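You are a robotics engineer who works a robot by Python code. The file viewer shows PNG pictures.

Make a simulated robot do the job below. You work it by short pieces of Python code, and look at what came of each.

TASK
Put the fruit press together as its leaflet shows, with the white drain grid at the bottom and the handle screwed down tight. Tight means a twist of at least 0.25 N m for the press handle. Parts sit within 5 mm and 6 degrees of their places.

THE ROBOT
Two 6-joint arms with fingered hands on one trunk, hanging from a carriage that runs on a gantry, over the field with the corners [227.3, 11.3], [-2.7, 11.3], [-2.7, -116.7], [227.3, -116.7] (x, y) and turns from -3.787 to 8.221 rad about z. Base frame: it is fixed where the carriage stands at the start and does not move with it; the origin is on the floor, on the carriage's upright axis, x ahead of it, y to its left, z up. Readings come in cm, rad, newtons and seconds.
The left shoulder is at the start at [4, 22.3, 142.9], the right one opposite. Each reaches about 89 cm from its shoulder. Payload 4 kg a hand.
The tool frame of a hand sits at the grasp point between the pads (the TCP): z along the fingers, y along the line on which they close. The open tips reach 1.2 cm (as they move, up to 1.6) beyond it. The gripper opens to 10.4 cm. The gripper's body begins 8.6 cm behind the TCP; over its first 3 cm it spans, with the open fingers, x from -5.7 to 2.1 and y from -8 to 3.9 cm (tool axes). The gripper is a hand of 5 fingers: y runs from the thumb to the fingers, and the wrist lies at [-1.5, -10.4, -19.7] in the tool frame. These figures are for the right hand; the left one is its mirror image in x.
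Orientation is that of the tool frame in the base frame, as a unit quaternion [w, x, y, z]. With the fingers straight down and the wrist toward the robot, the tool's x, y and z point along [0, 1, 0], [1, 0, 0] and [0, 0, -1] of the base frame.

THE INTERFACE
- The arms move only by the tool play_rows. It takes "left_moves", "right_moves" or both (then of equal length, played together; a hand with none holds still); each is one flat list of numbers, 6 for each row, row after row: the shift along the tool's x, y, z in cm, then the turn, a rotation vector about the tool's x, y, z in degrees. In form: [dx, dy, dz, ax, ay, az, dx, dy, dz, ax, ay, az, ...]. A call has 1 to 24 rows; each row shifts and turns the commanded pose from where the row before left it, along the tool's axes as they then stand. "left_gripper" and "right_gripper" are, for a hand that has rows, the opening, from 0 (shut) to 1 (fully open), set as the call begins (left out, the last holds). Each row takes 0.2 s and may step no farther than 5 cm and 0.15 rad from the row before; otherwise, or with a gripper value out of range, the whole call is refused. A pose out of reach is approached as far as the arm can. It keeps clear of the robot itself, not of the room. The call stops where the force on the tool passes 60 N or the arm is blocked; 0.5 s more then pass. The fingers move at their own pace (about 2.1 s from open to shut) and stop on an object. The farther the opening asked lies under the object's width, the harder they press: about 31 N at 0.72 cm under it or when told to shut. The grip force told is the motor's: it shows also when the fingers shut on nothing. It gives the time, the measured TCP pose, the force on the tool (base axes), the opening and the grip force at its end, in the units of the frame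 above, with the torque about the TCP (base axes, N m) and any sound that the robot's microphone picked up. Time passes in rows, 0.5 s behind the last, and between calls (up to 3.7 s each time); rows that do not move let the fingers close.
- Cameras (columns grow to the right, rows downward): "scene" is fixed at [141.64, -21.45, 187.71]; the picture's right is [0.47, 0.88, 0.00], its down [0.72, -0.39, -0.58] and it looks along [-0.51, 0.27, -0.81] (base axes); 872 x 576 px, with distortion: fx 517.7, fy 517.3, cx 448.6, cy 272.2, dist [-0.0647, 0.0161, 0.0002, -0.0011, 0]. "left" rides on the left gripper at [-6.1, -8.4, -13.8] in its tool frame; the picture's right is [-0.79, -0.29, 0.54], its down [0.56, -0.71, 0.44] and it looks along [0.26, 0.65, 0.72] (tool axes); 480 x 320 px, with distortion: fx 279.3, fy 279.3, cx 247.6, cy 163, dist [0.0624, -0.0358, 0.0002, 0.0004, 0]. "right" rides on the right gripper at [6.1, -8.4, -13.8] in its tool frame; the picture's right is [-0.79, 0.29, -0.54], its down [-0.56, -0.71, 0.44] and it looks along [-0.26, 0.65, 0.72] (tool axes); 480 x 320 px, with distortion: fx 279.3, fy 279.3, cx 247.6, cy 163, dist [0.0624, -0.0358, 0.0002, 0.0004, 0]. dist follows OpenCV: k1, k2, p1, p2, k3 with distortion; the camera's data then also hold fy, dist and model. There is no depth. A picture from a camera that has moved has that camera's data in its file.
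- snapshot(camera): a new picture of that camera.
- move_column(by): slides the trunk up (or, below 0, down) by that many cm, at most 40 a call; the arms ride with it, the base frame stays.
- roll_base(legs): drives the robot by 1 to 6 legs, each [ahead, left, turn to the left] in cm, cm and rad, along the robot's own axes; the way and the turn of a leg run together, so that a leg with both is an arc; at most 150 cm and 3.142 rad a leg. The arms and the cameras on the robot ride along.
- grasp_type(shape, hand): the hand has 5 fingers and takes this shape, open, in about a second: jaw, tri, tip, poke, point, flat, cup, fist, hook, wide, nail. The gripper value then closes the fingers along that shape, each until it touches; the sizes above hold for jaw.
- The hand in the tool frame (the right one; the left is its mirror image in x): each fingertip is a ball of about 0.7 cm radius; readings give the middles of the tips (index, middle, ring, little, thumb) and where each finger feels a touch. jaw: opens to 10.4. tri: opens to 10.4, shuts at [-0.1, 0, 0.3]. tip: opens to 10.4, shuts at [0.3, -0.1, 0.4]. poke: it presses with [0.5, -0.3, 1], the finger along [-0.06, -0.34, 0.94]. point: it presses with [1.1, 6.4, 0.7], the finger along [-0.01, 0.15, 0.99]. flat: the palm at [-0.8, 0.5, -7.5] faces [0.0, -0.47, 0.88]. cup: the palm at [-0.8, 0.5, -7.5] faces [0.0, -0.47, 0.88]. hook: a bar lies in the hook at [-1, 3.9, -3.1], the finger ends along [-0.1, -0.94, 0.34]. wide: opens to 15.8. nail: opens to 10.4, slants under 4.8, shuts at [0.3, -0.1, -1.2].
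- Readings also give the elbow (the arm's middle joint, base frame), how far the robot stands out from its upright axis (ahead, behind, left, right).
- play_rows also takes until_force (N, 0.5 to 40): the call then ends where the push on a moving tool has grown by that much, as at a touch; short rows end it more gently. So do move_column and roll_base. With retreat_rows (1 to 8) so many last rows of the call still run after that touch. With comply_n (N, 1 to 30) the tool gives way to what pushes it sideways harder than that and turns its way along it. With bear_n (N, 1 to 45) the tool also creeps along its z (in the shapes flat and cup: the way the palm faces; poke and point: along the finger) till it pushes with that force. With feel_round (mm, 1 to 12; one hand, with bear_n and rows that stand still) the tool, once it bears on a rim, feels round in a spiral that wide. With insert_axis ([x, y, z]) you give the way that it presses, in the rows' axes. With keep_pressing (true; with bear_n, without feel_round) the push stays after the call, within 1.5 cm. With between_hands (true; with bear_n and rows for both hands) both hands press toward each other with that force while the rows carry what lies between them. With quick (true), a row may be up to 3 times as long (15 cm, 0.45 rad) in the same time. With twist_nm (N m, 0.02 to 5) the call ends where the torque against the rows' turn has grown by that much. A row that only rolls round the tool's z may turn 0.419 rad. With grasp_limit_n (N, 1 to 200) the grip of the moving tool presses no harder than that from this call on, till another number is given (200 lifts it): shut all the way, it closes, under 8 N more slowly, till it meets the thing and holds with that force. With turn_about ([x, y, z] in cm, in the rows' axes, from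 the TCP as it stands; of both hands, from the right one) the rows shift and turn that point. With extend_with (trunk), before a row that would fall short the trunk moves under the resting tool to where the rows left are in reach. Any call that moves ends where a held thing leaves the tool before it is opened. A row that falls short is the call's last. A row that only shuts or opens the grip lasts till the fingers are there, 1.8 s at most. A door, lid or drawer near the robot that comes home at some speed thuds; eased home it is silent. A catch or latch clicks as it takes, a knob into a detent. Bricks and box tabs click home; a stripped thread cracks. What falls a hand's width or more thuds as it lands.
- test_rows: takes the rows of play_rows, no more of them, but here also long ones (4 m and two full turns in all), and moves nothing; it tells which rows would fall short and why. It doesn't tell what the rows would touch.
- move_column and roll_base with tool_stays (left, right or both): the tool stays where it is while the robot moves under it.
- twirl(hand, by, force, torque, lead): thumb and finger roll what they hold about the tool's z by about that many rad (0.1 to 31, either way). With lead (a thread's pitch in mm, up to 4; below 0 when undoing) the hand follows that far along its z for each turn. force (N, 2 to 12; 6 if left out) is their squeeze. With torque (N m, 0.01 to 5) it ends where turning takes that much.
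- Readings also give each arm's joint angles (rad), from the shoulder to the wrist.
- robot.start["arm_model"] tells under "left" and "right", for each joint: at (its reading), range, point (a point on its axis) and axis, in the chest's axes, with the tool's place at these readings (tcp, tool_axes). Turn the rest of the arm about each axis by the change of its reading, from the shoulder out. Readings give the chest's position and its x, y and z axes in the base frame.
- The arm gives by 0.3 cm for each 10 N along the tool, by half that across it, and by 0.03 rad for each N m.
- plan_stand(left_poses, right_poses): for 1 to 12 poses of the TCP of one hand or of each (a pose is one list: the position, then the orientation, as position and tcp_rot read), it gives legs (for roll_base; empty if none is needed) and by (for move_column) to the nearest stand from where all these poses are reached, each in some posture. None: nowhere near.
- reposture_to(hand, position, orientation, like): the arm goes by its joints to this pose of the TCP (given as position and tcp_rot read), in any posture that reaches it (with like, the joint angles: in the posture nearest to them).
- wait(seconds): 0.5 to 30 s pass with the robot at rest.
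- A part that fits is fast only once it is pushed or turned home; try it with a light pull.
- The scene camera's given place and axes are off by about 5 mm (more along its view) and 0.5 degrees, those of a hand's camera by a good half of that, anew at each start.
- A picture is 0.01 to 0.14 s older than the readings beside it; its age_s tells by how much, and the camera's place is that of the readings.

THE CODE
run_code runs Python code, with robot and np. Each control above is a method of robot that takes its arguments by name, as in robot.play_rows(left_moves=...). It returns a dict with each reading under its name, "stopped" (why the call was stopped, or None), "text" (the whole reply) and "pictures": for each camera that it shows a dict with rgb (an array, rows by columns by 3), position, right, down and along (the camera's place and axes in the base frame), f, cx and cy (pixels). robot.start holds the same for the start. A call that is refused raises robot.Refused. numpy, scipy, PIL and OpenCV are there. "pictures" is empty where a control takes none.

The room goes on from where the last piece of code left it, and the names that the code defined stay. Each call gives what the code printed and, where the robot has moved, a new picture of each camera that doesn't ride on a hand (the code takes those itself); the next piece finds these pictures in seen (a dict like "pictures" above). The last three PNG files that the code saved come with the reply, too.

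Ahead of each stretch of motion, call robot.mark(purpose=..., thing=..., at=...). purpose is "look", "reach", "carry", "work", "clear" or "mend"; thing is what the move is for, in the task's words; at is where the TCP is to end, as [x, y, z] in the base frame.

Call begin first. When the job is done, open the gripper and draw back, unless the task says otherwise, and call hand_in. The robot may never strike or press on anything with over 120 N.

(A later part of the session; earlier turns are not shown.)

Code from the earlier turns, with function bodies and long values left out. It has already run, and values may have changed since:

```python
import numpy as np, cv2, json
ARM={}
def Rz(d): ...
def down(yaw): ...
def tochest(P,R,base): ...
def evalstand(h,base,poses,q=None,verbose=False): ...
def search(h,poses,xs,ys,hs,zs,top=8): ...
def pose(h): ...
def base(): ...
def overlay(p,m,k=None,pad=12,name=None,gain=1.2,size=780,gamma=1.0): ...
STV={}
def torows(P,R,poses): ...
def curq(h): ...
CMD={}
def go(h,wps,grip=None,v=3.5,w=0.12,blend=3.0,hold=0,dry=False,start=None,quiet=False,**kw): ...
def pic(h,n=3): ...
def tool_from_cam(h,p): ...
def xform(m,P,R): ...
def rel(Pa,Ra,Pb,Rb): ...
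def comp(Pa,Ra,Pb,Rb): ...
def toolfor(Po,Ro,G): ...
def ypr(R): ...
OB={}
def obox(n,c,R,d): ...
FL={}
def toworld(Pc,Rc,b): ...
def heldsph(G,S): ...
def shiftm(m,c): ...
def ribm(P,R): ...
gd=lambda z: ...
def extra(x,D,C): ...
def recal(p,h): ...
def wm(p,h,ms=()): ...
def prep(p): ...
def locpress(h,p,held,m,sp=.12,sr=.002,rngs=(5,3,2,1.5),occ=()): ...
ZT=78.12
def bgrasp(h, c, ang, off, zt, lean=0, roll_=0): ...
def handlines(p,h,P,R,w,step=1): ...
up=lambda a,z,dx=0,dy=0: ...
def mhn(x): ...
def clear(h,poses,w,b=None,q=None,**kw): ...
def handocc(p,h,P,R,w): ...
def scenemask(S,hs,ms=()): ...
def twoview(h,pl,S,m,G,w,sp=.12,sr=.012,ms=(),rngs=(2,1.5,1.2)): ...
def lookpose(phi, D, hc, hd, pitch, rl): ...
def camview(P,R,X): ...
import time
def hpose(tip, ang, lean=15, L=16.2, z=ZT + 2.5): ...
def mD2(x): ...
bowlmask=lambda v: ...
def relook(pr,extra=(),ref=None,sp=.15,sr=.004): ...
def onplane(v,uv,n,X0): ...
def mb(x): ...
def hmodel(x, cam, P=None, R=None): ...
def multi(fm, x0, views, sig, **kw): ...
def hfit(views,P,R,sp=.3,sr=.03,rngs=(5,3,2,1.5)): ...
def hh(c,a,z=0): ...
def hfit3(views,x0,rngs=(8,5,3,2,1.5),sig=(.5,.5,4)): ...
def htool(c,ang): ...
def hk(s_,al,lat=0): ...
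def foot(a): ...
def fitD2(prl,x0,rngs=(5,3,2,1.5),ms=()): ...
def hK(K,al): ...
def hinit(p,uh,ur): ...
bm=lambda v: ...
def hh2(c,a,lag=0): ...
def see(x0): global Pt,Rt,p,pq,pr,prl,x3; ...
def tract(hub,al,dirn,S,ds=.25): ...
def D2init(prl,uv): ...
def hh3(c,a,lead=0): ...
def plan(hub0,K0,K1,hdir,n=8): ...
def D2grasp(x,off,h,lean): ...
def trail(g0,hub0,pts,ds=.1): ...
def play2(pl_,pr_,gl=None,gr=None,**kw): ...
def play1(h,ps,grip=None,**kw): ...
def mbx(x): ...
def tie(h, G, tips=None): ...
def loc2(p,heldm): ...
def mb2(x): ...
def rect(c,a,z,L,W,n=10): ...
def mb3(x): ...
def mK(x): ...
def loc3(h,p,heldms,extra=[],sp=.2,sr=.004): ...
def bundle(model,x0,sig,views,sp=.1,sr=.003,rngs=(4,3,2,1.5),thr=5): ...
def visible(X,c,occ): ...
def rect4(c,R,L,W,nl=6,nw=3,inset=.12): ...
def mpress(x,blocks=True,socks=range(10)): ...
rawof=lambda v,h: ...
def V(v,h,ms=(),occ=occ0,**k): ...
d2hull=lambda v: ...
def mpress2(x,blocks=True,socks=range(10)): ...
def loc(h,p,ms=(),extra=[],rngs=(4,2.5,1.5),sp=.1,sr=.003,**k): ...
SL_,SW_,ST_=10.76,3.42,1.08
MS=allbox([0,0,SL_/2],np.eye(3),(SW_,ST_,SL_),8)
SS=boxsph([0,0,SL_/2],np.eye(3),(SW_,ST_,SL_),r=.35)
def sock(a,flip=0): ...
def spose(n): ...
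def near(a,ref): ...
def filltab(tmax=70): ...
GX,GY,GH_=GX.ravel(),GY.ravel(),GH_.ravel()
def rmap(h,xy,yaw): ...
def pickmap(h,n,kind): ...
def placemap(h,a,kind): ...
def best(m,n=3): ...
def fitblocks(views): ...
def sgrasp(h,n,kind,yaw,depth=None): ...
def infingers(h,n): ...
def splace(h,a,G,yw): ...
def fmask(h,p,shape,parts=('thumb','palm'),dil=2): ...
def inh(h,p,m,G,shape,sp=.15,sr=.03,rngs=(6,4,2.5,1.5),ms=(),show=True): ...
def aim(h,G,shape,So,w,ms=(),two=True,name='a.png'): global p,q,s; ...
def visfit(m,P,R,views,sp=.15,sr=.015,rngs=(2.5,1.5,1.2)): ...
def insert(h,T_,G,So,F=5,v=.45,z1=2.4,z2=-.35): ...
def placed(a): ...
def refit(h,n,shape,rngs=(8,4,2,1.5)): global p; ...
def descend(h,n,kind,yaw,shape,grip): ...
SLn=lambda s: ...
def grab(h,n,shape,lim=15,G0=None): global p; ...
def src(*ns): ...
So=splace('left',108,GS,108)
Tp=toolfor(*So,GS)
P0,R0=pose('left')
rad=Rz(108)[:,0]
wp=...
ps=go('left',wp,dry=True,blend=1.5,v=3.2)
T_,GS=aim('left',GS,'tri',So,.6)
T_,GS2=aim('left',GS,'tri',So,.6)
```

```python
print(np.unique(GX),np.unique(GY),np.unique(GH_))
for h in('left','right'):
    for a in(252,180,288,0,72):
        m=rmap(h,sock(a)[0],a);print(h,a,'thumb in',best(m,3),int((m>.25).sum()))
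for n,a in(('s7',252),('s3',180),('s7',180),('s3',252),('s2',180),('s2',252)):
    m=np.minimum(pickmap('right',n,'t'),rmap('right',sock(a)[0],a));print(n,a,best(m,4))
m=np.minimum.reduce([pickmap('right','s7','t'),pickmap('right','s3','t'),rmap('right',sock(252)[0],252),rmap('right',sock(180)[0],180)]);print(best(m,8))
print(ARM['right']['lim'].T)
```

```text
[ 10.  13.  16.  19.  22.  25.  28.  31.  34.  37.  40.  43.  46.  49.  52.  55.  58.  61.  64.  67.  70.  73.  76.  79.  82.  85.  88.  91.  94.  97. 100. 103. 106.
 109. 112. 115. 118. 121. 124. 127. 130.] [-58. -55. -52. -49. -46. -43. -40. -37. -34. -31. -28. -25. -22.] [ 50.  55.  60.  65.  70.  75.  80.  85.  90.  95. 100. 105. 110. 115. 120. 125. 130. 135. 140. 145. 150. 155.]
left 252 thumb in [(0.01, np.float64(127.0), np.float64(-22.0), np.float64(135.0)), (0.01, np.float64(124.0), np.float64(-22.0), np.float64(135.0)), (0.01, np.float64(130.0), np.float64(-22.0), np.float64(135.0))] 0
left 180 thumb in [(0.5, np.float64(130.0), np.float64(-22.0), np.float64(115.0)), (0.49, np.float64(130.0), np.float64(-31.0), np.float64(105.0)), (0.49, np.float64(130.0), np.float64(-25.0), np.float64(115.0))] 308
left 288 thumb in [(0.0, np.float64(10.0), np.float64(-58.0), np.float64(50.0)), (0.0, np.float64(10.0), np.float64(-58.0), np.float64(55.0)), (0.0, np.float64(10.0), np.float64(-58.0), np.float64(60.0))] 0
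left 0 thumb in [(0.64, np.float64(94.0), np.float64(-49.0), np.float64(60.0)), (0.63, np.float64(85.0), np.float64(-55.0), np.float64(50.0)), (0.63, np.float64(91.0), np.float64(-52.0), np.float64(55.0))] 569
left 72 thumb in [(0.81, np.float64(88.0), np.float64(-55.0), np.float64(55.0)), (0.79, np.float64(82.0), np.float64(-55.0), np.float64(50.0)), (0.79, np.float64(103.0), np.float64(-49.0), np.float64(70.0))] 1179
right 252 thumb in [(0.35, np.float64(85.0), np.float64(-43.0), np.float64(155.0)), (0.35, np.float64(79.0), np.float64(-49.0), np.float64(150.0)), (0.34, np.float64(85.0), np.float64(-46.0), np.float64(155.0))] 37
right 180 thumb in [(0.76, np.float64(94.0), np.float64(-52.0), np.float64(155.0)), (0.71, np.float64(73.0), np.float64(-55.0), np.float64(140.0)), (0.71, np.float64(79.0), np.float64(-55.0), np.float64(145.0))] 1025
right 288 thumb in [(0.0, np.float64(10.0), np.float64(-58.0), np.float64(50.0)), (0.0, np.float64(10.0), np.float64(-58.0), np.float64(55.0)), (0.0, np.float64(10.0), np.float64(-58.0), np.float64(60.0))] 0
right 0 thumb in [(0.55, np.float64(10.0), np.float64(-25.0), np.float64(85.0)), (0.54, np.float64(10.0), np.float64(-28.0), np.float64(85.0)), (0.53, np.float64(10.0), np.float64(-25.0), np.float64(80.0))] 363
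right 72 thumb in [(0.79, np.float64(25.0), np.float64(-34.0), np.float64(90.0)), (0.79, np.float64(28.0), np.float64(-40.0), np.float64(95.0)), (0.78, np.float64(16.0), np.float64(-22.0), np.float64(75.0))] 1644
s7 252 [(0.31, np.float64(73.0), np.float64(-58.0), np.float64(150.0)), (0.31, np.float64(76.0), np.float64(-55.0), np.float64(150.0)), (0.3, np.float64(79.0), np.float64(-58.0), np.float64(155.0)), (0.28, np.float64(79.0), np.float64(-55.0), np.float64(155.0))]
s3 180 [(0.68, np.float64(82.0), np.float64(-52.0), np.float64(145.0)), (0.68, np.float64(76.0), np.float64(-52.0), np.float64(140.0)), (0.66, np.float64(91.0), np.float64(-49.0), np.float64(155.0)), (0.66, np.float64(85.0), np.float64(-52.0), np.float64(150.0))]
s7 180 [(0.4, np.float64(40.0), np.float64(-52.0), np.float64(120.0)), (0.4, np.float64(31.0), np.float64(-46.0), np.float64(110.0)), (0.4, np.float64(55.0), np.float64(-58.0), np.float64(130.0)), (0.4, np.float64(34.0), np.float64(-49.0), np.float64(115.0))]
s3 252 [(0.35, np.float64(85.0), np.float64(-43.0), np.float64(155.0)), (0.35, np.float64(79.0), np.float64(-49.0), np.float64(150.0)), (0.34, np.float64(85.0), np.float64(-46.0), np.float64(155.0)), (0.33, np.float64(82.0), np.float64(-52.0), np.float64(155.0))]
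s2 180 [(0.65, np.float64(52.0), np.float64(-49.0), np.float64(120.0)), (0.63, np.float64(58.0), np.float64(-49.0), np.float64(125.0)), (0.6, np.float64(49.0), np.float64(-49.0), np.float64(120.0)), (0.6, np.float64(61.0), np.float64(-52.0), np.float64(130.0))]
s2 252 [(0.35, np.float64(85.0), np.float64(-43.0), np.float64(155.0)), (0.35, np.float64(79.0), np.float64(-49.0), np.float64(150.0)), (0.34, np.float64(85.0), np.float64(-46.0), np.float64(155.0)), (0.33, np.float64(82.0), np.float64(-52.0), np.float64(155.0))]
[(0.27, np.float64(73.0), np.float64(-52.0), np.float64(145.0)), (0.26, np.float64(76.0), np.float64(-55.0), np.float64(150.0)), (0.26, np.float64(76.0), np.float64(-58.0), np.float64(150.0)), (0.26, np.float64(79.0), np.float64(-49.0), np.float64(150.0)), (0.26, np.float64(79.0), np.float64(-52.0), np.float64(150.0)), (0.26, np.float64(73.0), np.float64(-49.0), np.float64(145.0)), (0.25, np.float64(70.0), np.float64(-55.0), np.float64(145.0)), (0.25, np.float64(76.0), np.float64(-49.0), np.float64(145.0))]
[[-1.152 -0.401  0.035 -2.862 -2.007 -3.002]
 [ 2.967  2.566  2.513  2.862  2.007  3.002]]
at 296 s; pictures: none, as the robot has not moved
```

```python
def epose(sgn):
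    x=FL['e1'];u=sgn*Rz(x[2])[:,0];X=np.array([0,0,1.]);R=np.c_[X,np.cross(u,X),u]
    return np.array([x[0],x[1],ZT+SW_/2])-u*SL_/2,R
def egrasp(h,beta,flip,d,u):
    # tool pose in stave frame
    z=-np.array([np.sin(np.radians(beta)),0,np.cos(np.radians(beta))]);y=np.array([0,1.-2*flip,0]);Rt=np.c_[np.cross(y,z),y,z]
    sg=1 if h=='right' else -1
    P=np.array([u,0,SL_-d])-Rt@np.array([-.17*sg,-.12,.35])
    return rel(P,Rt,np.zeros(3),np.eye(3))
OBs=dict(OB)
def withst(lst):
    for a in range(0,360,36):OB.pop('k%d'%a,None)
    for a in lst:obox('k%d'%a,sock(a)[0]+[0,0,SL_/2+.15],sock(a)[1],(SW_,ST_,SL_))
for h in('right','left'):
  for a in(252,180,288,0,72):
    withst([108,144,216] if a==252 else [108,144,216,252] if a==180 else [k for k in range(0,360,36) if k!=a])
    for flip in(0,1):
      o=[]
      for beta in(30,40,50,60):
        G=egrasp(h,beta,flip,1.1,0)
        So_=max((sock(a,f) for f in(0,1)),key=lambda k:toolfor(*k,G)[1][:,1]@Rz(a)[:,0])
        T=toolfor(So_[0]+[0,0,.15],So_[1],G);c=clear(h,[T],1.9)[0]
        pk=[clear(h,[toolfor(*epose(sg),G)],3,skip=('e1','s1','f1'))[0] for sg in(1,-1)]
        o.append((beta,c[:3],pk[0][0]))
      print(h,a,flip,'index down' if T[1][2,0]*(1 if h=='right' else -1)<0 else 'little down',o)
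OB.clear();OB.update(OBs)
```

```text
right 252 0 little down [(30, (0.08, 'k216', 'ring'), -8.83), (40, (-0.18, 'k216', 'ring'), -6.83), (50, (-0.11, 'k216', 'ring'), -4.74), (60, (-0.12, 'k216', 'ring'), -3.33)]
right 252 1 index down [(30, (0.84, 'disc', 'thumb'), -6.61), (40, (0.89, 'disc', 'thumb'), -6.36), (50, (0.97, 'disc', 'thumb'), -4.25), (60, (1.09, 'disc', 'thumb'), -4.48)]
right 180 0 little down [(30, (0.08, 'k144', 'ring'), -8.83), (40, (-0.18, 'k144', 'ring'), -6.83), (50, (-0.18, 'D2', 'thumb'), -4.74), (60, (-0.38, 'D2', 'thumb'), -3.33)]
right 180 1 index down [(30, (-0.22, 'D1', 'thumb'), -6.61), (40, (-0.41, 'D1', 'thumb'), -6.36), (50, (-0.5, 'D1', 'thumb'), -4.25), (60, (-0.67, 'D1', 'thumb'), -4.48)]
right 288 0 little down [(30, (0.08, 'k252', 'ring'), -8.83), (40, (-0.18, 'k252', 'ring'), -6.83), (50, (-0.11, 'k252', 'ring'), -4.74), (60, (-0.12, 'k252', 'ring'), -3.33)]
right 288 1 index down [(30, (0.64, 'D1', 'thumb'), -6.61), (40, (0.46, 'D1', 'thumb'), -6.36), (50, (0.18, 'D1', 'thumb'), -4.25), (60, (-0.2, 'D1', 'thumb'), -4.48)]
right 0 0 little down [(30, (0.08, 'k324', 'ring'), -8.83), (40, (-0.18, 'k324', 'ring'), -6.83), (50, (-0.11, 'D1', 'thumb'), -4.74), (60, (-0.27, 'D1', 'thumb'), -3.33)]
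right 0 1 index down [(30, (0.04, 'D2', 'thumb'), -6.61), (40, (-0.2, 'D2', 'thumb'), -6.36), (50, (-0.41, 'D2', 'thumb'), -4.25), (60, (-0.59, 'D2', 'thumb'), -4.48)]
right 72 0 little down [(30, (0.08, 'k36', 'ring'), -8.83), (40, (-0.18, 'k36', 'ring'), -6.83), (50, (-0.11, 'k36', 'ring'), -4.74), (60, (-0.21, 'D2', 'thumb'), -3.33)]
right 72 1 index down [(30, (0.83, 'D2', 'thumb'), -6.61), (40, (0.86, 'D2', 'thumb'), -6.36), (50, (0.8, 'k108', 'thumb'), -4.25), (60, (0.32, 'k108', 'thumb'), -4.48)]
left 252 0 index down [(30, (0.55, 'D1', 'thumb'), -9.96), (40, (0.37, 'D1', 'thumb'), -8.39), (50, (0.07, 'D1', 'thumb'), -6.29), (60, (-0.31, 'D1', 'thumb'), -3.8)]
left 252 1 little down [(30, (0.82, 'disc', 'thumb'), -6.8), (40, (0.85, 'disc', 'thumb'), -4.8), (50, (0.91, 'disc', 'thumb'), -3.69), (60, (1.02, 'disc', 'thumb'), -4.25)]
left 180 0 index down [(30, (0.06, 'D2', 'thumb'), -9.96), (40, (-0.18, 'D2', 'thumb'), -8.39), (50, (-0.38, 'D2', 'thumb'), -6.29), (60, (-0.56, 'D2', 'thumb'), -3.8)]
left 180 1 little down [(30, (0.07, 'D1', 'thumb'), -6.8), (40, (-0.18, 'k216', 'ring'), -4.8), (50, (-0.35, 'D1', 'thumb'), -3.69), (60, (-0.51, 'D1', 'thumb'), -4.25)]
left 288 0 index down [(30, (0.84, 'disc', 'thumb'), -9.96), (40, (0.89, 'disc', 'thumb'), -8.39), (50, (0.8, 'k252', 'thumb'), -6.29), (60, (0.32, 'k252', 'thumb'), -3.8)]
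left 288 1 little down [(30, (0.08, 'k324', 'ring'), -6.8), (40, (-0.18, 'k324', 'ring'), -4.8), (50, (-0.11, 'k324', 'ring'), -3.69), (60, (-0.12, 'k324', 'ring'), -4.25)]
left 0 0 index down [(30, (-0.05, 'D1', 'thumb'), -9.96), (40, (-0.13, 'D1', 'thumb'), -8.39), (50, (-0.27, 'D1', 'thumb'), -6.29), (60, (-0.47, 'D1', 'thumb'), -3.8)]
left 0 1 little down [(30, (0.08, 'k36', 'ring'), -6.8), (40, (-0.18, 'k36', 'ring'), -4.8), (50, (-0.2, 'D2', 'thumb'), -3.69), (60, (-0.42, 'D2', 'thumb'), -4.25)]
left 72 0 index down [(30, (0.3, 'D2', 'thumb'), -9.96), (40, (0.1, 'D2', 'thumb'), -8.39), (50, (-0.14, 'D2', 'thumb'), -6.29), (60, (-0.45, 'D2', 'thumb'), -3.8)]
left 72 1 little down [(30, (0.08, 'k108', 'ring'), -6.8), (40, (-0.18, 'k108', 'ring'), -4.8), (50, (-0.11, 'k108', 'ring'), -3.69), (60, (-0.12, 'k108', 'ring'), -4.25)]
at 296 s; pictures: none, as the robot has not moved
```

```python
print(OB['wall'],OB['leaflet'],OB['leafback'],OB['sill'])
for h in('right','left'):
  for flip in(0,1):
    for sg in(1,-1):
      for beta in(40,50,60,70,80,90):
        G=egrasp(h,beta,flip,1.1,0);T=toolfor(*epose(sg),G)
        print(h,flip,sg,beta,'yaw',round(np.degrees(np.arctan2(T[1][1,1],T[1][0,1]))),[c[:3] for c in clear(h,[T],3,skip=('e1','s1','f1','s2'))[:2]])
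```

```text
('box', array([ 60.,  56., 100.]), array([[1., 0., 0.],
       [0., 1., 0.],
       [0., 0., 1.]]), array([200.,   5., 100.])) ('box', array([106. ,  37.6,  91.8]), array([[ 1.   ,  0.   ,  0.   ],
       [ 0.   ,  0.498, -0.867],
       [ 0.   ,  0.867,  0.498]]), array([21.  , 15.25,  0.3 ])) ('box', array([106. ,  46.5,  91.8]), array([[1., 0., 0.],
       [0., 1., 0.],
       [0., 0., 1.]]), array([21.  ,  2.  , 13.25])) ('box', array([-30.,  47.,  96.]), array([[1., 0., 0.],
       [0., 1., 0.],
       [0., 0., 1.]]), array([48.,  7.,  5.]))
right 0 1 40 yaw -24 [(-6.83, 'wall', 'wrist'), (0.28, 'table', 'index')]
right 0 1 50 yaw -24 [(-4.74, 'wall', 'cam'), (0.4, 'table', 'index')]
right 0 1 60 yaw -24 [(-3.33, 'wall', 'cam'), (0.53, 'table', 'index')]
right 0 1 70 yaw -24 [(-1.55, 'wall', 'cam'), (0.68, 'table', 'index')]
right 0 1 80 yaw -24 [(0.56, 'wall', 'cam'), (0.84, 'table', 'index')]
right 0 1 90 yaw -24 [(1.01, 'table', 'index'), (2.13, 'leaflet', 'index')]
right 0 -1 40 yaw 156 [(-5.54, 'D2', 'wrist'), (-4.4, 'L2', 'wrist')]
right 0 -1 50 yaw 156 [(-4.11, 'D2', 'wrist'), (-2.59, 'L2', 'cam')]
right 0 -1 60 yaw 156 [(-2.27, 'L2', 'cam'), (-2.03, 'D2', 'cam')]
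right 0 -1 70 yaw 156 [(-2.52, 'D2', 'cam'), (-1.54, 'L2', 'cam')]
right 0 -1 80 yaw 156 [(-1.04, 'D2', 'cam'), (0.34, 'L2', 'cam')]
right 0 -1 90 yaw 156 [(1.01, 'table', 'index'), (1.56, 'D2', 'cam')]
right 1 1 40 yaw 156 [(-6.36, 'leafback', 'wrist'), (-2.0, 'leaflet', 'cam')]
right 1 1 50 yaw 156 [(-4.25, 'leafback', 'wrist'), (-1.23, 'leaflet', 'wrist')]
right 1 1 60 yaw 156 [(-4.48, 'leaflet', 'wrist'), (-1.77, 'leafback', 'wrist')]
right 1 1 70 yaw 156 [(-4.17, 'leaflet', 'wrist'), (0.73, 'table', 'middle')]
right 1 1 80 yaw 156 [(-2.61, 'leaflet', 'wrist'), (0.87, 'table', 'middle')]
right 1 1 90 yaw 156 [(-0.84, 'leaflet', 'palm'), (1.01, 'table', 'index')]
right 1 -1 40 yaw -24 [(-2.62, 's3', 'wrist'), (-2.45, 'bowl', 'palm')]
right 1 -1 50 yaw -24 [(-2.18, 'bowl2', 'palm'), (-1.98, 'bowl', 'palm')]
right 1 -1 60 yaw -24 [(-1.56, 'bowl', 'little'), (-1.33, 'bowl2', 'ring')]
right 1 -1 70 yaw -24 [(-1.3, 'rim', 'ring'), (-1.16, 'bowl2', 'little')]
right 1 -1 80 yaw -24 [(-1.31, 'rim', 'little'), (-0.64, 'bowl2', 'little')]
right 1 -1 90 yaw -24 [(-0.37, 'rim', 'little'), (0.14, 'bowl2', 'little')]
left 0 1 40 yaw -24 [(-8.39, 'wall', 'wrist'), (-0.25, 'table', 'little')]
left 0 1 50 yaw -24 [(-6.29, 'wall', 'wrist'), (0.49, 'table', 'middle')]
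left 0 1 60 yaw -24 [(-3.8, 'wall', 'wrist'), (0.6, 'table', 'middle')]
left 0 1 70 yaw -24 [(-1.0, 'wall', 'wrist'), (0.73, 'table', 'middle')]
left 0 1 80 yaw -24 [(0.87, 'table', 'middle'), (1.85, 'leaflet', 'palm')]
left 0 1 90 yaw -24 [(1.01, 'table', 'index'), (1.73, 'leaflet', 'palm')]
left 0 -1 40 yaw 156 [(-5.42, 'L2', 'wrist'), (-5.29, 'D1', 'wrist')]
left 0 -1 50 yaw 156 [(-5.71, 'D2', 'wrist'), (-4.34, 'L2', 'wrist')]
left 0 -1 60 yaw 156 [(-3.76, 'D2', 'wrist'), (-2.05, 'L2', 'wrist')]
left 0 -1 70 yaw 156 [(-0.92, 'rim', 'little'), (-0.85, 'D2', 'wrist')]
left 0 -1 80 yaw 156 [(-0.1, 'rim', 'little'), (0.52, 'bowl2', 'little')]
left 0 -1 90 yaw 156 [(0.74, 'rim', 'little'), (1.01, 'table', 'index')]
left 1 1 40 yaw 156 [(-4.8, 'leafback', 'wrist'), (-0.46, 'leaflet', 'wrist')]
left 1 1 50 yaw 156 [(-3.69, 'leaflet', 'wrist'), (-3.33, 'leafback', 'cam')]
left 1 1 60 yaw 156 [(-4.25, 'leaflet', 'wrist'), (-1.92, 'leafback', 'cam')]
left 1 1 70 yaw 156 [(-2.33, 'leaflet', 'wrist'), (-0.14, 'leafback', 'cam')]
left 1 1 80 yaw 156 [(-1.96, 'leaflet', 'cam'), (0.84, 'table', 'index')]
left 1 1 90 yaw 156 [(-1.45, 'leaflet', 'cam'), (1.01, 'table', 'index')]
left 1 -1 40 yaw -24 [(-1.74, 's3', 'cam'), (-1.5, 'bowl', 'index')]
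left 1 -1 50 yaw -24 [(-1.94, 's3', 'cam'), (-1.43, 'rim', 'palm')]
left 1 -1 60 yaw -24 [(-1.51, 's3', 'cam'), (-0.92, 'rim', 'index')]
left 1 -1 70 yaw -24 [(0.29, 'rim', 'index'), (0.68, 'table', 'index')]
left 1 -1 80 yaw -24 [(0.84, 'table', 'index'), (1.46, 'rim', 'index')]
left 1 -1 90 yaw -24 [(1.01, 'table', 'index'), (1.57, 'foot90', 'index')]
at 296 s; pictures: none, as the robot has not moved
```

```python
withst([108,144,216]);o=[]
for beta in(70,80,90,100):
  for d in(1.2,1.6,2.2):
    for u in(0,.5,.9):
      G=egrasp('right',beta,0,d,u);So_=min((sock(252,f) for f in(0,1)),key=lambda k:toolfor(*k,G)[1][:,1]@Rz(252)[:,0])
      T=toolfor(So_[0]+[0,0,.15],So_[1],G);c=clear('right',[T],1.9)[0];pk=clear('right',[toolfor(*epose(-1),G)],3,skip=('e1','s1'))[0]
      o.append((c[0],beta,d,u,c[1:3],pk[:3]))
for x_ in sorted(o,reverse=True)[:12]:print(x_)
OB.clear();OB.update(OBs)
```

```text
(0.78, 70, 1.2, 0.9, ('disc', 'index'), (-2.47, 'D2', 'cam'))
(0.71, 70, 1.6, 0.9, ('L2', 'ring'), (-2.31, 'D2', 'cam'))
(0.61, 70, 1.2, 0.5, ('disc', 'index'), (-2.47, 'D2', 'cam'))
(0.6, 70, 1.6, 0.5, ('L2', 'ring'), (-2.31, 'D2', 'cam'))
(0.52, 70, 2.2, 0.9, ('L2', 'ring'), (-2.06, 'D2', 'cam'))
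(0.49, 80, 1.2, 0.9, ('L2', 'ring'), (-0.94, 'D2', 'cam'))
(0.41, 70, 1.2, 0, ('disc', 'index'), (-2.47, 'D2', 'cam'))
(0.4, 80, 2.2, 0.9, ('L2', 'ring'), (0.03, 'D2', 'cam'))
(0.4, 80, 1.6, 0.9, ('L2', 'ring'), (-0.56, 'D2', 'cam'))
(0.4, 70, 2.2, 0.5, ('L2', 'ring'), (-2.06, 'D2', 'cam'))
(0.4, 70, 1.6, 0, ('disc', 'index'), (-2.31, 'D2', 'cam'))
(0.37, 80, 1.2, 0.5, ('L2', 'ring'), (-0.95, 'D2', 'cam'))
at 296 s; pictures: none, as the robot has not moved
```

```python
def tplan(h,n,yaw,a):
    g=sgrasp(h,n,'t',near(STV[n][2]+90,yaw));G=rel(*g,*spose(n));So_=splace(h,a,G,a);return g,G,So_,toolfor(So_[0]+[0,0,.15],So_[1],G)
g7,G7,So7,T7=tplan('right','s7',240,252);g3,G3,So3,T3=tplan('right','s3',145,180)
seqA=[up(g7,12),g7,up(g7,11),up(T7,6),T7,up(T7,6),up(g3,10),g3,up(g3,10),up(T3,5),T3]
t=time.time();o=search('right',seqA,(67,73,79,85),(-56,-52,-48,-44),(140,146,152,158),(143,));print(o,time.time()-t)
o2=search('right',seqA,(73,79),(-54,-50),(146,152),(135,139,147,151));print(o2)
```

```text
[(np.float64(0.22), 85, -44, 158, 143), (np.float64(0.16), 79, -48, 152, 143), (np.float64(0.15), 79, -44, 152, 143), (np.float64(0.1), 73, -48, 146, 143), (np.float64(0.08), 73, -44, 146, 143), (np.float64(0.04), 79, -44, 146, 143), (np.float64(0.03), 67, -48, 140, 143), (np.float64(0.01), 67, -44, 140, 143)] 3.9372799396514893
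[]
at 296 s; pictures: none, as the robot has not moved
```

```python
evalstand('right',(85,-44,158,143),seqA,verbose=True)
t=time.time();o=search('right',seqA,(76,82,88,94),(-48,-44,-40,-36),(152,158,164,170),(137,143,149),top=12);print(o,time.time()-t)
```

```text
[ 0.555  0.416  1.282  1.03  -1.785 -1.375] 0.22 0.3
[ 0.653  0.326  0.753  0.903 -1.52  -1.725] 0.49 0.15
[ 0.554  0.409  1.254  1.018 -1.768 -1.4  ] 0.24 0.3
[-0.358  1.19   2.063  1.707 -1.222 -1.342] 0.45 0.15
[-0.276  0.899  1.926  1.494 -1.409 -1.433] 0.59 0.25
[-0.358  1.19   2.063  1.707 -1.222 -1.342] 0.45 0.15
[-0.048  0.658  1.774  0.427 -1.079  0.396] 0.74 0.36
[-0.001  0.488  1.476  0.347 -0.853  0.239] 0.89 0.38
[-0.048  0.658  1.774  0.427 -1.079  0.396] 0.74 0.36
[-0.541  1.136  2.079  0.849 -0.651  0.148] 0.43 0.13
[-0.412  0.87   1.961  0.859 -0.783 -0.12 ] 0.55 0.28
[(np.float64(0.37), 88, -36, 164, 149), (np.float64(0.32), 82, -40, 158, 149), (np.float64(0.31), 82, -36, 158, 149), (np.float64(0.26), 76, -44, 152, 149), (np.float64(0.25), 94, -36, 164, 143), (np.float64(0.25), 88, -36, 158, 149), (np.float64(0.25), 76, -40, 152, 149), (np.float64(0.23), 88, -36, 170, 149), (np.float64(0.23), 76, -36, 152, 149), (np.float64(0.2), 88, -40, 158, 143), (np.float64(0.2), 82, -36, 152, 149), (np.float64(0.19), 94, -40, 164, 137)] 13.338321924209595
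at 296 s; pictures: none, as the robot has not moved
```

```python
def fpose(n,sgn):
    x=FL[n];u=sgn*Rz(x[2])[:,0];Y=np.array([0,0,1.]);R=np.c_[np.cross(Y,u),Y,u]
    return np.array([x[0],x[1],ZT+ST_/2])-u*SL_/2,R
def fgrasp(h,n,sgn,Lg=8.4,zt=1.22):
    P,R=fpose(n,sgn);sg=1 if h=='right' else -1;X=sg*R[:,2];Z=np.array([0,0,-1.]);Rt=np.c_[X,np.cross(Z,X),Z]
    c=P+R[:,2]*Lg;c[2]=ZT+zt
    return c+Rt@[.1*sg,.1,0],Rt
def fplan(h,n,sgn,a,**kw):
    g=fgrasp(h,n,sgn,**kw);G=rel(*g,*fpose(n,sgn));So_=min((sock(a,f) for f in(0,1)),key=lambda k:toolfor(*k,G)[1][:,2]@Rz(a)[:,0])
    return g,G,So_,toolfor(So_[0]+[0,0,.15],So_[1],G)
withst([108,144,180,216,252])
for n,sgn,a in(('f2',1,324),('f2',-1,324),('f1',-1,36),('f1',1,36)):
    g,G,So_,T=fplan('right',n,sgn,a);print(n,sgn,a,g[0],round(ypr(g[1])[0]-90),T[0],clear('right',[g],6,skip=(n,'s7','s3','table'))[:2],clear('right',[T],5)[:2])
OB.clear();OB.update(OBs)
for a,n,sgn in((324,'f2',1),(36,'f1',-1)):
    g,G,So_,T=fplan('right',n,sgn,a);t=time.time()
    o=search('right',[up(T,6),T],range(40,141,10),(-60,-50,-40,-30),range(70,191,15),(143,),top=12);print(a,o,time.time()-t)
```

```text
f2 1 324 [41.527 10.615 79.34 ] 30 [80.34   4.914 92.8  ] [(1.18, 'rack', 'index', 0), (11.54, 'handle', 'little', 0)] [(1.31, 'rim', 'little', 0), (2.4, 'L2', 'thumb', 0)]
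f2 -1 324 [44.488  5.118 79.34 ] -150 [80.34   4.914 92.8  ] [(6.38, 'rack', 'little', 0), (6.97, 'k180', 'cam', 0)] [(1.31, 'rim', 'little', 0), (2.4, 'L2', 'thumb', 0)]
f1 -1 36 [67.62  38.616 79.34 ] 45 [80.222 14.972 92.8  ] [(4.15, 's2', 'wrist', 0), (4.54, 'e1', 'little', 0)] [(1.31, 'rim', 'little', 0), (1.84, 'L2', 'middle', 0)]
f1 1 36 [71.915 34.085 79.34 ] -135 [80.222 14.972 92.8  ] [(0.07, 'leaflet', 'cam', 0), (2.07, 'leafback', 'wrist', 0)] [(1.31, 'rim', 'little', 0), (1.84, 'L2', 'middle', 0)]
324 [(np.float64(0.52), 50, -30, 70, 143), (np.float64(0.51), 80, -60, 145, 143), (np.float64(0.48), 50, -40, 70, 143), (np.float64(0.47), 60, -30, 70, 143), (np.float64(0.46), 40, -30, 70, 143), (np.float64(0.39), 50, -50, 85, 143), (np.float64(0.37), 80, -50, 130, 143), (np.float64(0.35), 60, -40, 70, 143), (np.float64(0.33), 70, -40, 130, 143), (np.float64(0.31), 70, -30, 85, 143), (np.float64(0.31), 70, -40, 85, 143), (np.float64(0.31), 40, -40, 70, 143)] 15.457435607910156
36 [(np.float64(0.58), 100, -30, 130, 143), (np.float64(0.58), 80, -30, 115, 143), (np.float64(0.57), 90, -30, 130, 143), (np.float64(0.56), 90, -30, 115, 143), (np.float64(0.51), 110, -30, 145, 143), (np.float64(0.48), 70, -30, 115, 143), (np.float64(0.42), 110, -30, 130, 143), (np.float64(0.41), 100, -30, 115, 143), (np.float64(0.35), 120, -30, 145, 143), (np.float64(0.34), 80, -30, 100, 143), (np.float64(0.31), 100, -40, 145, 143), (np.float64(0.3), 100, -30, 145, 143)] 18.302377939224243
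at 296 s; pictures: none, as the robot has not moved
```

```python
withst(range(0,360,36))
for h in('left','right'):
  for a in(252,288,180,0,72):
    for inner in('thumb','fingers'):
      o=[]
      for d in(.7,):
        for u in(-.5,0,.5):
          G=egrasp(h,0,0,d,u);So_=splace(h,a,G,a if inner=='thumb' else a+180);T=toolfor(So_[0]+[0,0,.15],So_[1],G)
          o.append((u,clear(h,[T],.55,skip=('k%d'%a,))[0][:3],clear(h,[T],1.6,skip=('k%d'%a,))[0][:3]))
      print(h,a,inner,max(o,key=lambda k:k[2][0]))
OB.clear();OB.update(OBs)
def testat(h,B,poses,start=None):
    b=base();ps=[toworld(*tochest(P,R,B),b) for P,R in poses]
    r=robot.test_rows(**{h+'_moves':torows(*(CMD.get(h) or pose(h)),ps)});return r['text'].split('\n')[:-1]
print(testat('right',(85,-44,158,142.9),seqA))
```

```text
left 252 thumb (0.5, (1.52, 'D1', 'thumb'), (1.09, 'D1', 'thumb'))
left 252 fingers (0, (0.96, 'disc', 'middle'), (0.54, 'D1', 'middle'))
left 288 thumb (0.5, (1.52, 'disc', 'thumb'), (1.11, 'disc', 'thumb'))
left 288 fingers (-0.5, (0.94, 'disc', 'index'), (0.57, 'disc', 'index'))
left 180 thumb (0, (1.18, 'D1', 'thumb'), (0.9, 'D1', 'thumb'))
left 180 fingers (-0.5, (0.26, 'D2', 'middle'), (-0.1, 'D2', 'middle'))
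left 0 thumb (-0.5, (1.12, 'D2', 'thumb'), (0.79, 'D2', 'thumb'))
left 0 fingers (0, (0.31, 'D2', 'index'), (0.0, 'D2', 'index'))
left 72 thumb (-0.5, (1.5, 'disc', 'thumb'), (1.07, 'D2', 'thumb'))
left 72 fingers (0.5, (0.82, 'D2', 'middle'), (0.4, 'D2', 'middle'))
right 252 thumb (-0.5, (1.52, 'disc', 'thumb'), (1.11, 'disc', 'thumb'))
right 252 fingers (0.5, (0.94, 'disc', 'index'), (0.57, 'disc', 'index'))
right 288 thumb (-0.5, (1.52, 'disc', 'thumb'), (1.11, 'disc', 'thumb'))
right 288 fingers (0, (0.96, 'disc', 'middle'), (0.59, 'disc', 'middle'))
right 180 thumb (0.5, (1.14, 'D2', 'thumb'), (0.81, 'D2', 'thumb'))
right 180 fingers (0, (0.2, 'D1', 'middle'), (-0.11, 'D1', 'middle'))
right 0 thumb (0, (1.21, 'D2', 'thumb'), (0.91, 'D1', 'thumb'))
right 0 fingers (0, (0.35, 'D1', 'index'), (-0.02, 'D1', 'index'))
right 72 thumb (-0.5, (1.52, 'disc', 'thumb'), (1.11, 'disc', 'thumb'))
right 72 fingers (0.5, (0.76, 'D2', 'index'), (0.34, 'D2', 'index'))
['every row is in reach']
at 296 s; pictures: scene
```

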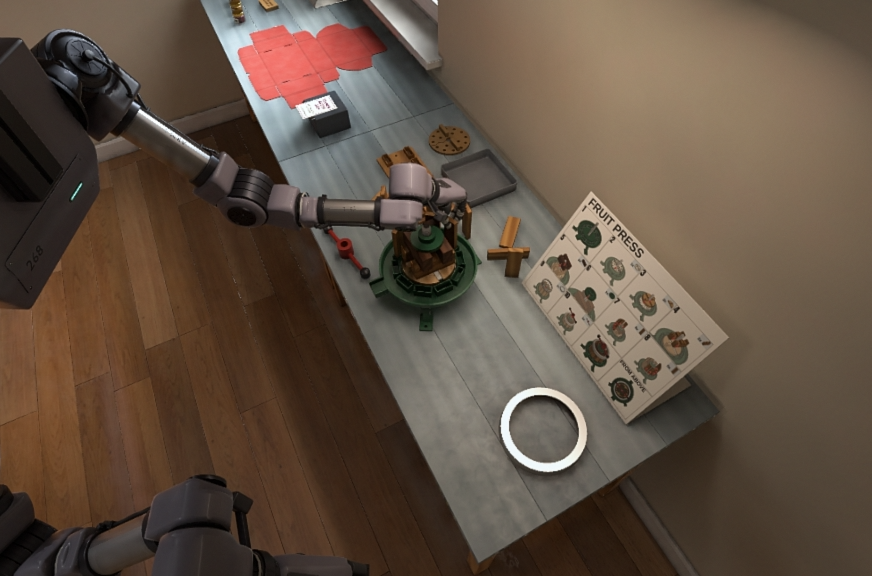

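```python
g7,G7,So7,T7=tplan('left','s7',60,72) if 0 else (None,)*4
g7=sgrasp('left','s7','t',near(STV['s7'][2]+90,60),depth=.4);G7=rel(*g7,*spose('s7'));So7=splace('left',252,G7,72);T7=toolfor(So7[0]+[0,0,.15],So7[1],G7)
P0,R0=pose('left');CMD.clear()
sq=[(P0+[0,0,5],R0),up(g7,4),g7,up(g7,10),up(T7,5),T7]
print(evalstand('left',base(),sq,q=curq('left'),verbose=True)[0],testat('left',base(),sq))
robot.mark(purpose='clear',thing='stave 3 (left half)',at=[float(x) for x in P0+[0,0,4]])
go('left',[(P0+[0,0,.05],R0)],grip=.18,hold=2);placed(108)
p=pic('left');overlay(p,xform(MS,So[0]+[0,0,.15],So[1]),name='a.png',gamma=.7,size=700,pad=30)
```

```text
[ 0.523  0.035  1.187 -0.467 -1.248  0.859] 0.44 0.4
[-0.154  0.753  1.631  0.71  -0.816  0.061] 0.88 0.32
[-0.104  0.663  1.504  0.702 -0.769 -0.054] 1.01 0.31
[-0.23   0.929  1.792  0.754 -0.843  0.242] 0.72 0.26
[ 0.098 -0.028  1.889 -0.158 -1.354  0.195] 0.37 0.42
[ 0.06  -0.024  1.766 -0.162 -1.194  0.222] 0.38 0.44
0.3738344475956655 ['every row is in reach']
left t 297.3 P [70.69 17.58 94.36] yaw 106.8 z-axis [-0.01   0.027 -1.   ] F [0.8, 0.4, 0.9] T [-0.02, -0.03, 0.0] w 1.97 g 0.1 stopped: None
    left_mean force: [0.06, 0.14, 0.1]
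    right_mean force: [0.25, 0.04, -0.29]
    left joints allow a turn about the tool's z of: [1.92, -0.873]
at 297 s; pictures: scene, a.png
```

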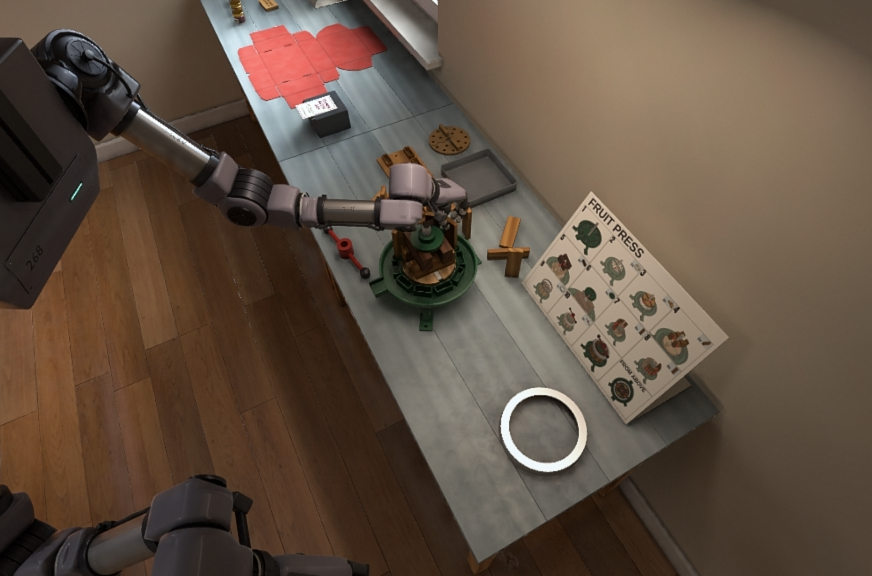

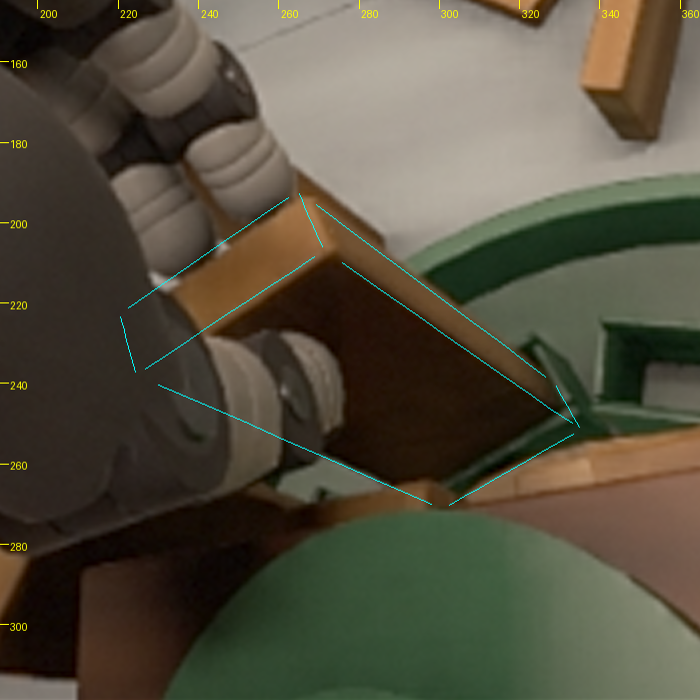

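```python
P0,R0=CMD['left']
wp=[(P0+[0,.15,4.5],R0),(np.array([56,13.5,99.5]),down(80)),up(g7,6),up(g7,3.5)]
ps=go('left',wp,dry=True,blend=1.6);print(clear('left',ps[:3],1.9,skip=('k108',))[:3],clear('left',ps[3:],3.6)[:3],clear('left',[g7],3.6)[:3])
go('left',[(P0+[0,.1,1.6],R0)],quiet=True) if 0 else None
robot.mark(purpose='reach',thing='stave 4 (left half)',at=[float(x) for x in g7[0]])
print(clear('left',ps[:4],2.8,skip=('k108',))[:2])
go('left',wp,blend=1.6,grip=.27)
d=refit('left','s7','tri');print(d,STV['s7'])
```

```text
rows 11 ok True (np.float64(0.44), np.float64(0.32), array([-0.148,  0.74 ,  1.616,  0.708, -0.811,  0.046]))
[(1.71, 'disc', 'thumb', 0), (1.75, 'D2', 'thumb', 0), (2.32, 'k144', 'thumb', 0)] [(2.72, 's7', 'index', 7), (3.73, 'k144', 'thumb', 0), (5.4, 'D2', 'thumb', 0)] [(1.22, 's7', 'thumb', 0), (7.78, 's3', 'index', 0), (8.11, 'rack', 'middle', 0)]
[(1.33, 'disc', 'thumb', 0), (1.37, 'D2', 'thumb', 0)]
left t 299.9 P [48.72  9.03 92.13] yaw 59.5 z-axis [-0.001  0.004 -1.   ] F [-0.1, -0.4, -0.2] T [0.02, 0.03, 0.02] w 2.81 g 0.0 stopped: None
    left joints allow a turn about the tool's z of: [1.745, -3.142]
n [42] med 0.17459264480293396 x [ 48.407   9.232 -29.29   78.12    3.42    1.08   10.761]
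0.0814682536185359 [ 48.407   9.232 -29.29   78.12    3.42    1.08   10.761]
at 300 s; pictures: scene, a.png
```

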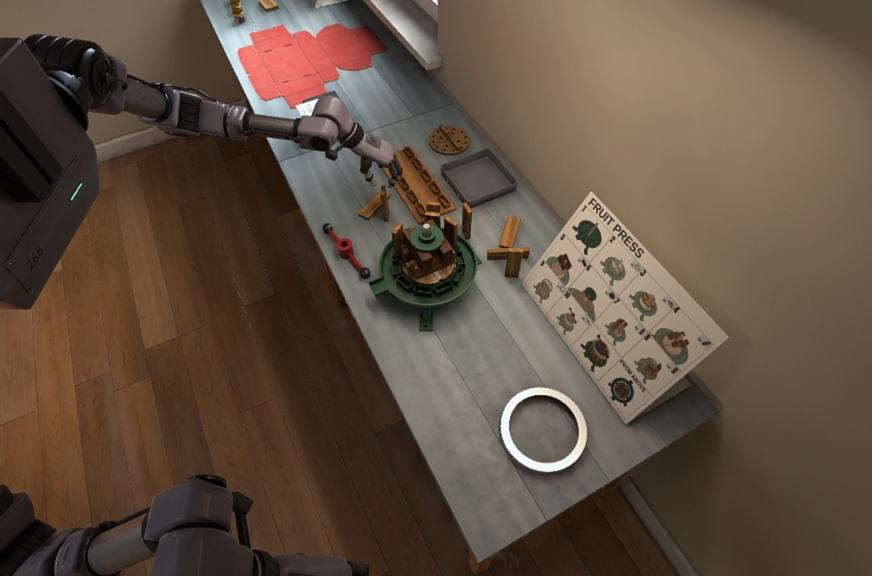

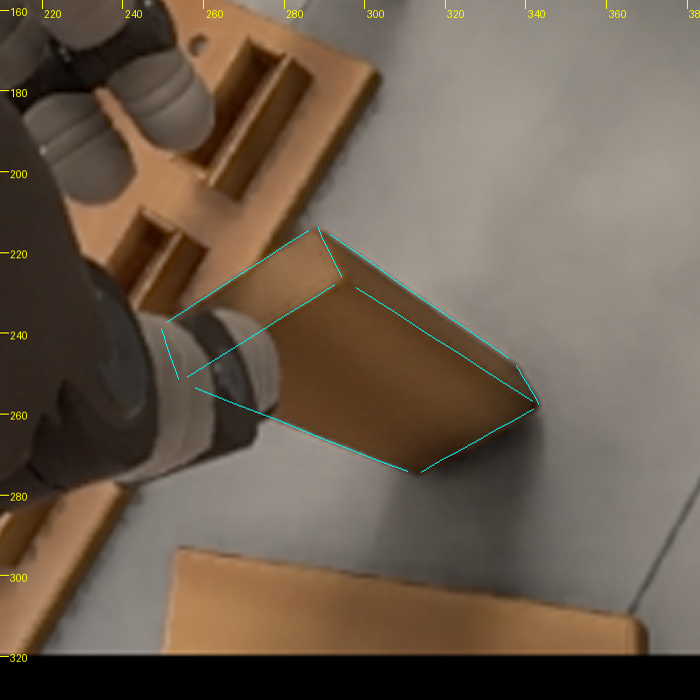

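```python
def descend2(h,n,yaw,depth=.4,u=0,grip=None):
    g=sgrasp(h,n,'t',near(STV[n][2]+90,yaw),depth=depth);g=(g[0]+g[1][:,0]*u,g[1]);CMD[h]=tool_from_cam(h,p)
    go(h,[up(g,2),g],v=1.5,blend=.5,grip=grip);d=refit(h,n,'tri',rngs=(4,2,1.5));print(round(d,2),infingers(h,n));return d<.3
print(descend2('left','s7',60,depth=.28))
```

```text
left t 301.0 P [48.37  9.29 88.4 ] yaw 60.8 z-axis [-0.002  0.001 -1.   ] F [-0.1, 0.3, 0.3] T [-0.01, 0.0, 0.02] w 2.81 g 0.1 stopped: None
    left joints allow a turn about the tool's z of: [1.396, -2.793]
n [41] med 0.1625949144598319 x [ 48.455   9.235 -29.118  78.12    3.42    1.08   10.761]
0.05 [[0.76, 2.25, 9.83], [-0.99, 2.27, 9.86], [0.02, -2.13, 9.99]]
True
at 301 s; pictures: scene, a.png
```

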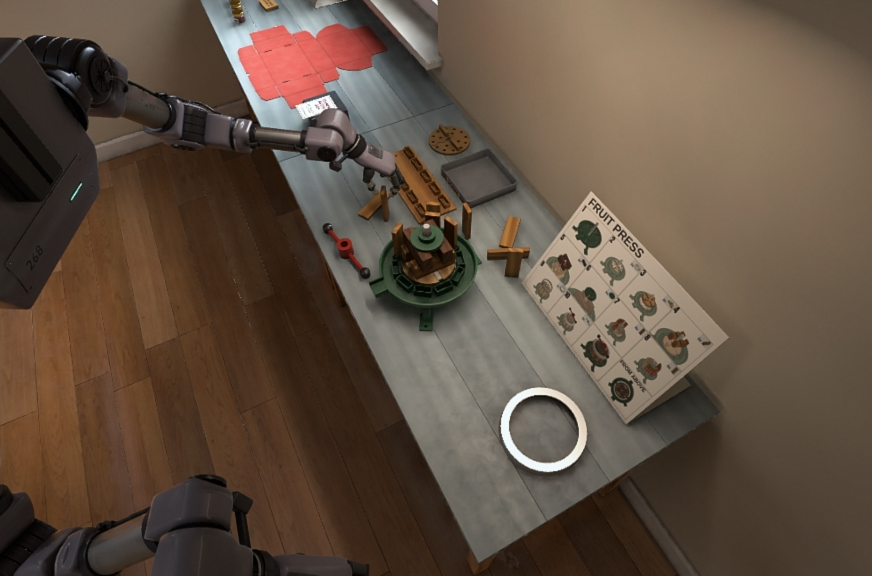

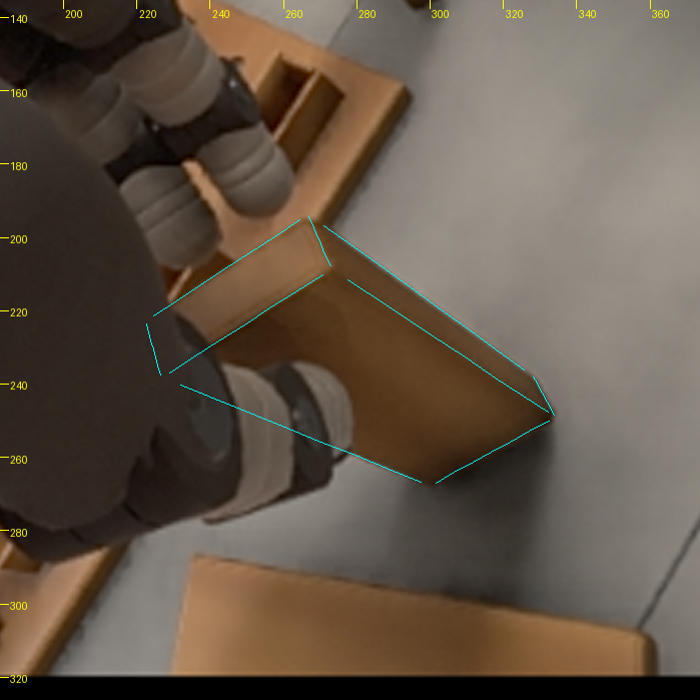

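```python
def grab2(h,n,dz=0,lim=15,shape='tri',G0=None,hold=3):
    global p
    P,R=CMD[h];go(h,[(P+[0,0,dz],R)],grip=0,hold=hold,grasp_limit_n=lim)
    p=pic(h);Pt,Rt=tool_from_cam(h,p);G=rel(Pt,Rt,*(spose(n) if G0 is None else G0));print('nominal',G[0])
    G=inh(h,p,MS,G,shape,rngs=(8,5,3,2),sp=.15);G=inh(h,p,MS,G,shape,rngs=(2.5,1.5),sp=.1);Po,Ro=comp(Pt,Rt,*G);print(Po,ypr(Ro),G[0])
    overlay(p,xform(MS,Po,Ro),name='b.png',gamma=.7,size=600,pad=30);OB.pop(n,None);return G
GS=grab2('left','s7',dz=.2)
So=splace('left',252,GS,72);Tp=toolfor(*So,GS);P0,R0=pose('left');rad=Rz(252)[:,0]
wp=[(P0+[0,0,5],R0),(np.array([57,2.5,98.8]),down(66)),(Tp[0]+2.8*rad+[-2.5,0,5.2],Tp[1]),(Tp[0]+.6*rad+[0,0,4.8],Tp[1]),(Tp[0]+[0,0,2.9],Tp[1])]
ps=go('left',wp,dry=True,blend=1.5,v=3.2)
print(clear('left',ps[2:],.6,shape='tri',extra=heldsph(GS,SS))[:4])
print(clear('left',[Tp],.6,shape='tri')[:3],clear('left',[Tp],1.6,shape='tri')[:3],testat('left',base(),ps))
```

```text
left t 302.3 P [48.45  9.36 88.65] yaw 60.8 z-axis [-0.002  0.001 -1.   ] F [0.4, 0.2, 0.7] T [0.01, 0.0, 0.01] w 0.81 g 13.6 stopped: None
    left_mean force: [-0.06, 0.08, -0.03]
    left_touch: [[-0.73, 0.49, 0.4], [1.06, 0.36, 0.38], -, -, [0.05, -0.63, 0.3]]
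    right_mean force: [0.12, 0.15, -0.05]
    left joints allow a turn about the tool's z of: [1.396, -2.793]
nominal [-0.061 -0.103 10.455]
n [55] med 0.14643841188566878 x [-0.047  0.138 -0.127 -0.011  0.002  0.058]
n [55] med 0.12095912270568339 x [-0.002  0.021 -0.027 -0.001 -0.     0.002]
[48.392  9.266 77.968] [-25.637  -0.201  -0.678] [ 0.009 -0.107 10.607]
rows 12 ok True (np.float64(0.39), np.float64(0.31), array([ 0.067, -0.007,  1.86 , -0.11 , -1.277,  0.149]))
[(1.0, 'plates', 'held', 9), (1.1, 'sockets', 'held', 9), (1.39, 'k216', 'held', 9), (1.48, 'L1', 'held', 9)]
[(1.07, 'D1', 'middle', 0), (1.07, 'disc', 'middle', 0), (1.39, 'k216', 'middle', 0)] [(0.67, 'D1', 'middle', 0), (0.72, 'disc', 'middle', 0), (1.48, 'k216', 'middle', 0)] ['every row is in reach']
at 302 s; pictures: scene, b.png
```

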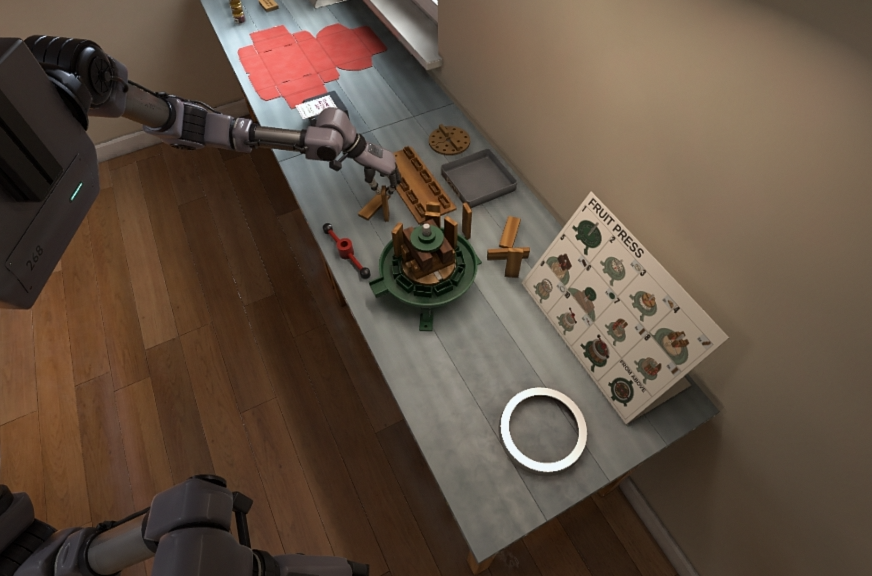

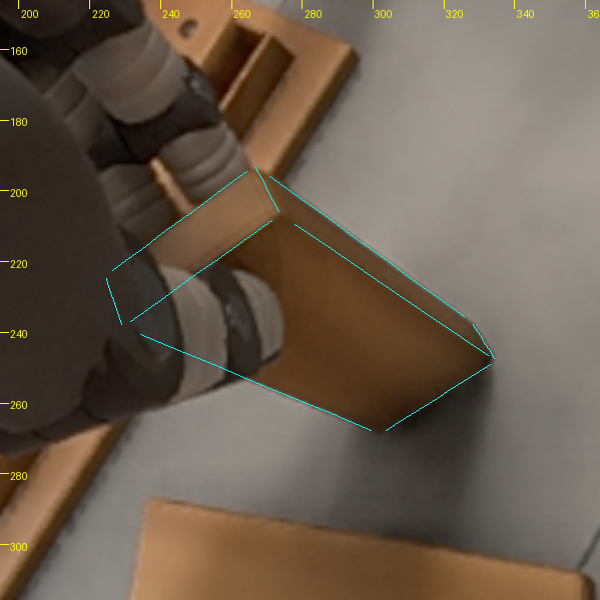

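```python
robot.mark(purpose='carry',thing='stave 4 (left half)',at=[float(x) for x in Tp[0]])
go('left',wp,blend=1.5,v=3.2)
T_,GS=aim('left',GS,'tri',So,.6);print(GS[0])
```

```text
left t 305.2 P [70.55  2.29 97.43] yaw 68.1 z-axis [-0.002  0.011 -1.   ] F [0.5, -0.5, 0.1] T [0.01, 0.0, 0.0] w 0.75 g 14.8 stopped: None
    left_touch: [[-0.6, 0.7, 0.26], [1.0, 0.51, 0.37], -, -, [-0.02, -0.58, 0.36]]
    left joints allow a turn about the tool's z of: [1.92, -0.873]
n [53] med 0.29295041603993305 x [ 0.068 -0.093  0.36  -0.039  0.007  0.022]
n [165] med 0.256
cam shift [-0.085  0.07  -0.004 -0.    -0.001  0.001]
one view: foot [-0.11 -0.55  3.03] ypr [ 1.  -0.4 -2.4]
n [53, 43] med 0.3192144162768921 x [-0.027  0.094 -0.213 -0.005  0.002  0.012]
two view: foot [-0.17 -0.47  2.81] ypr [ 1.7 -0.4 -2.7]
[-0.117 -0.497 10.448]
at 305 s; pictures: scene, a.png
```

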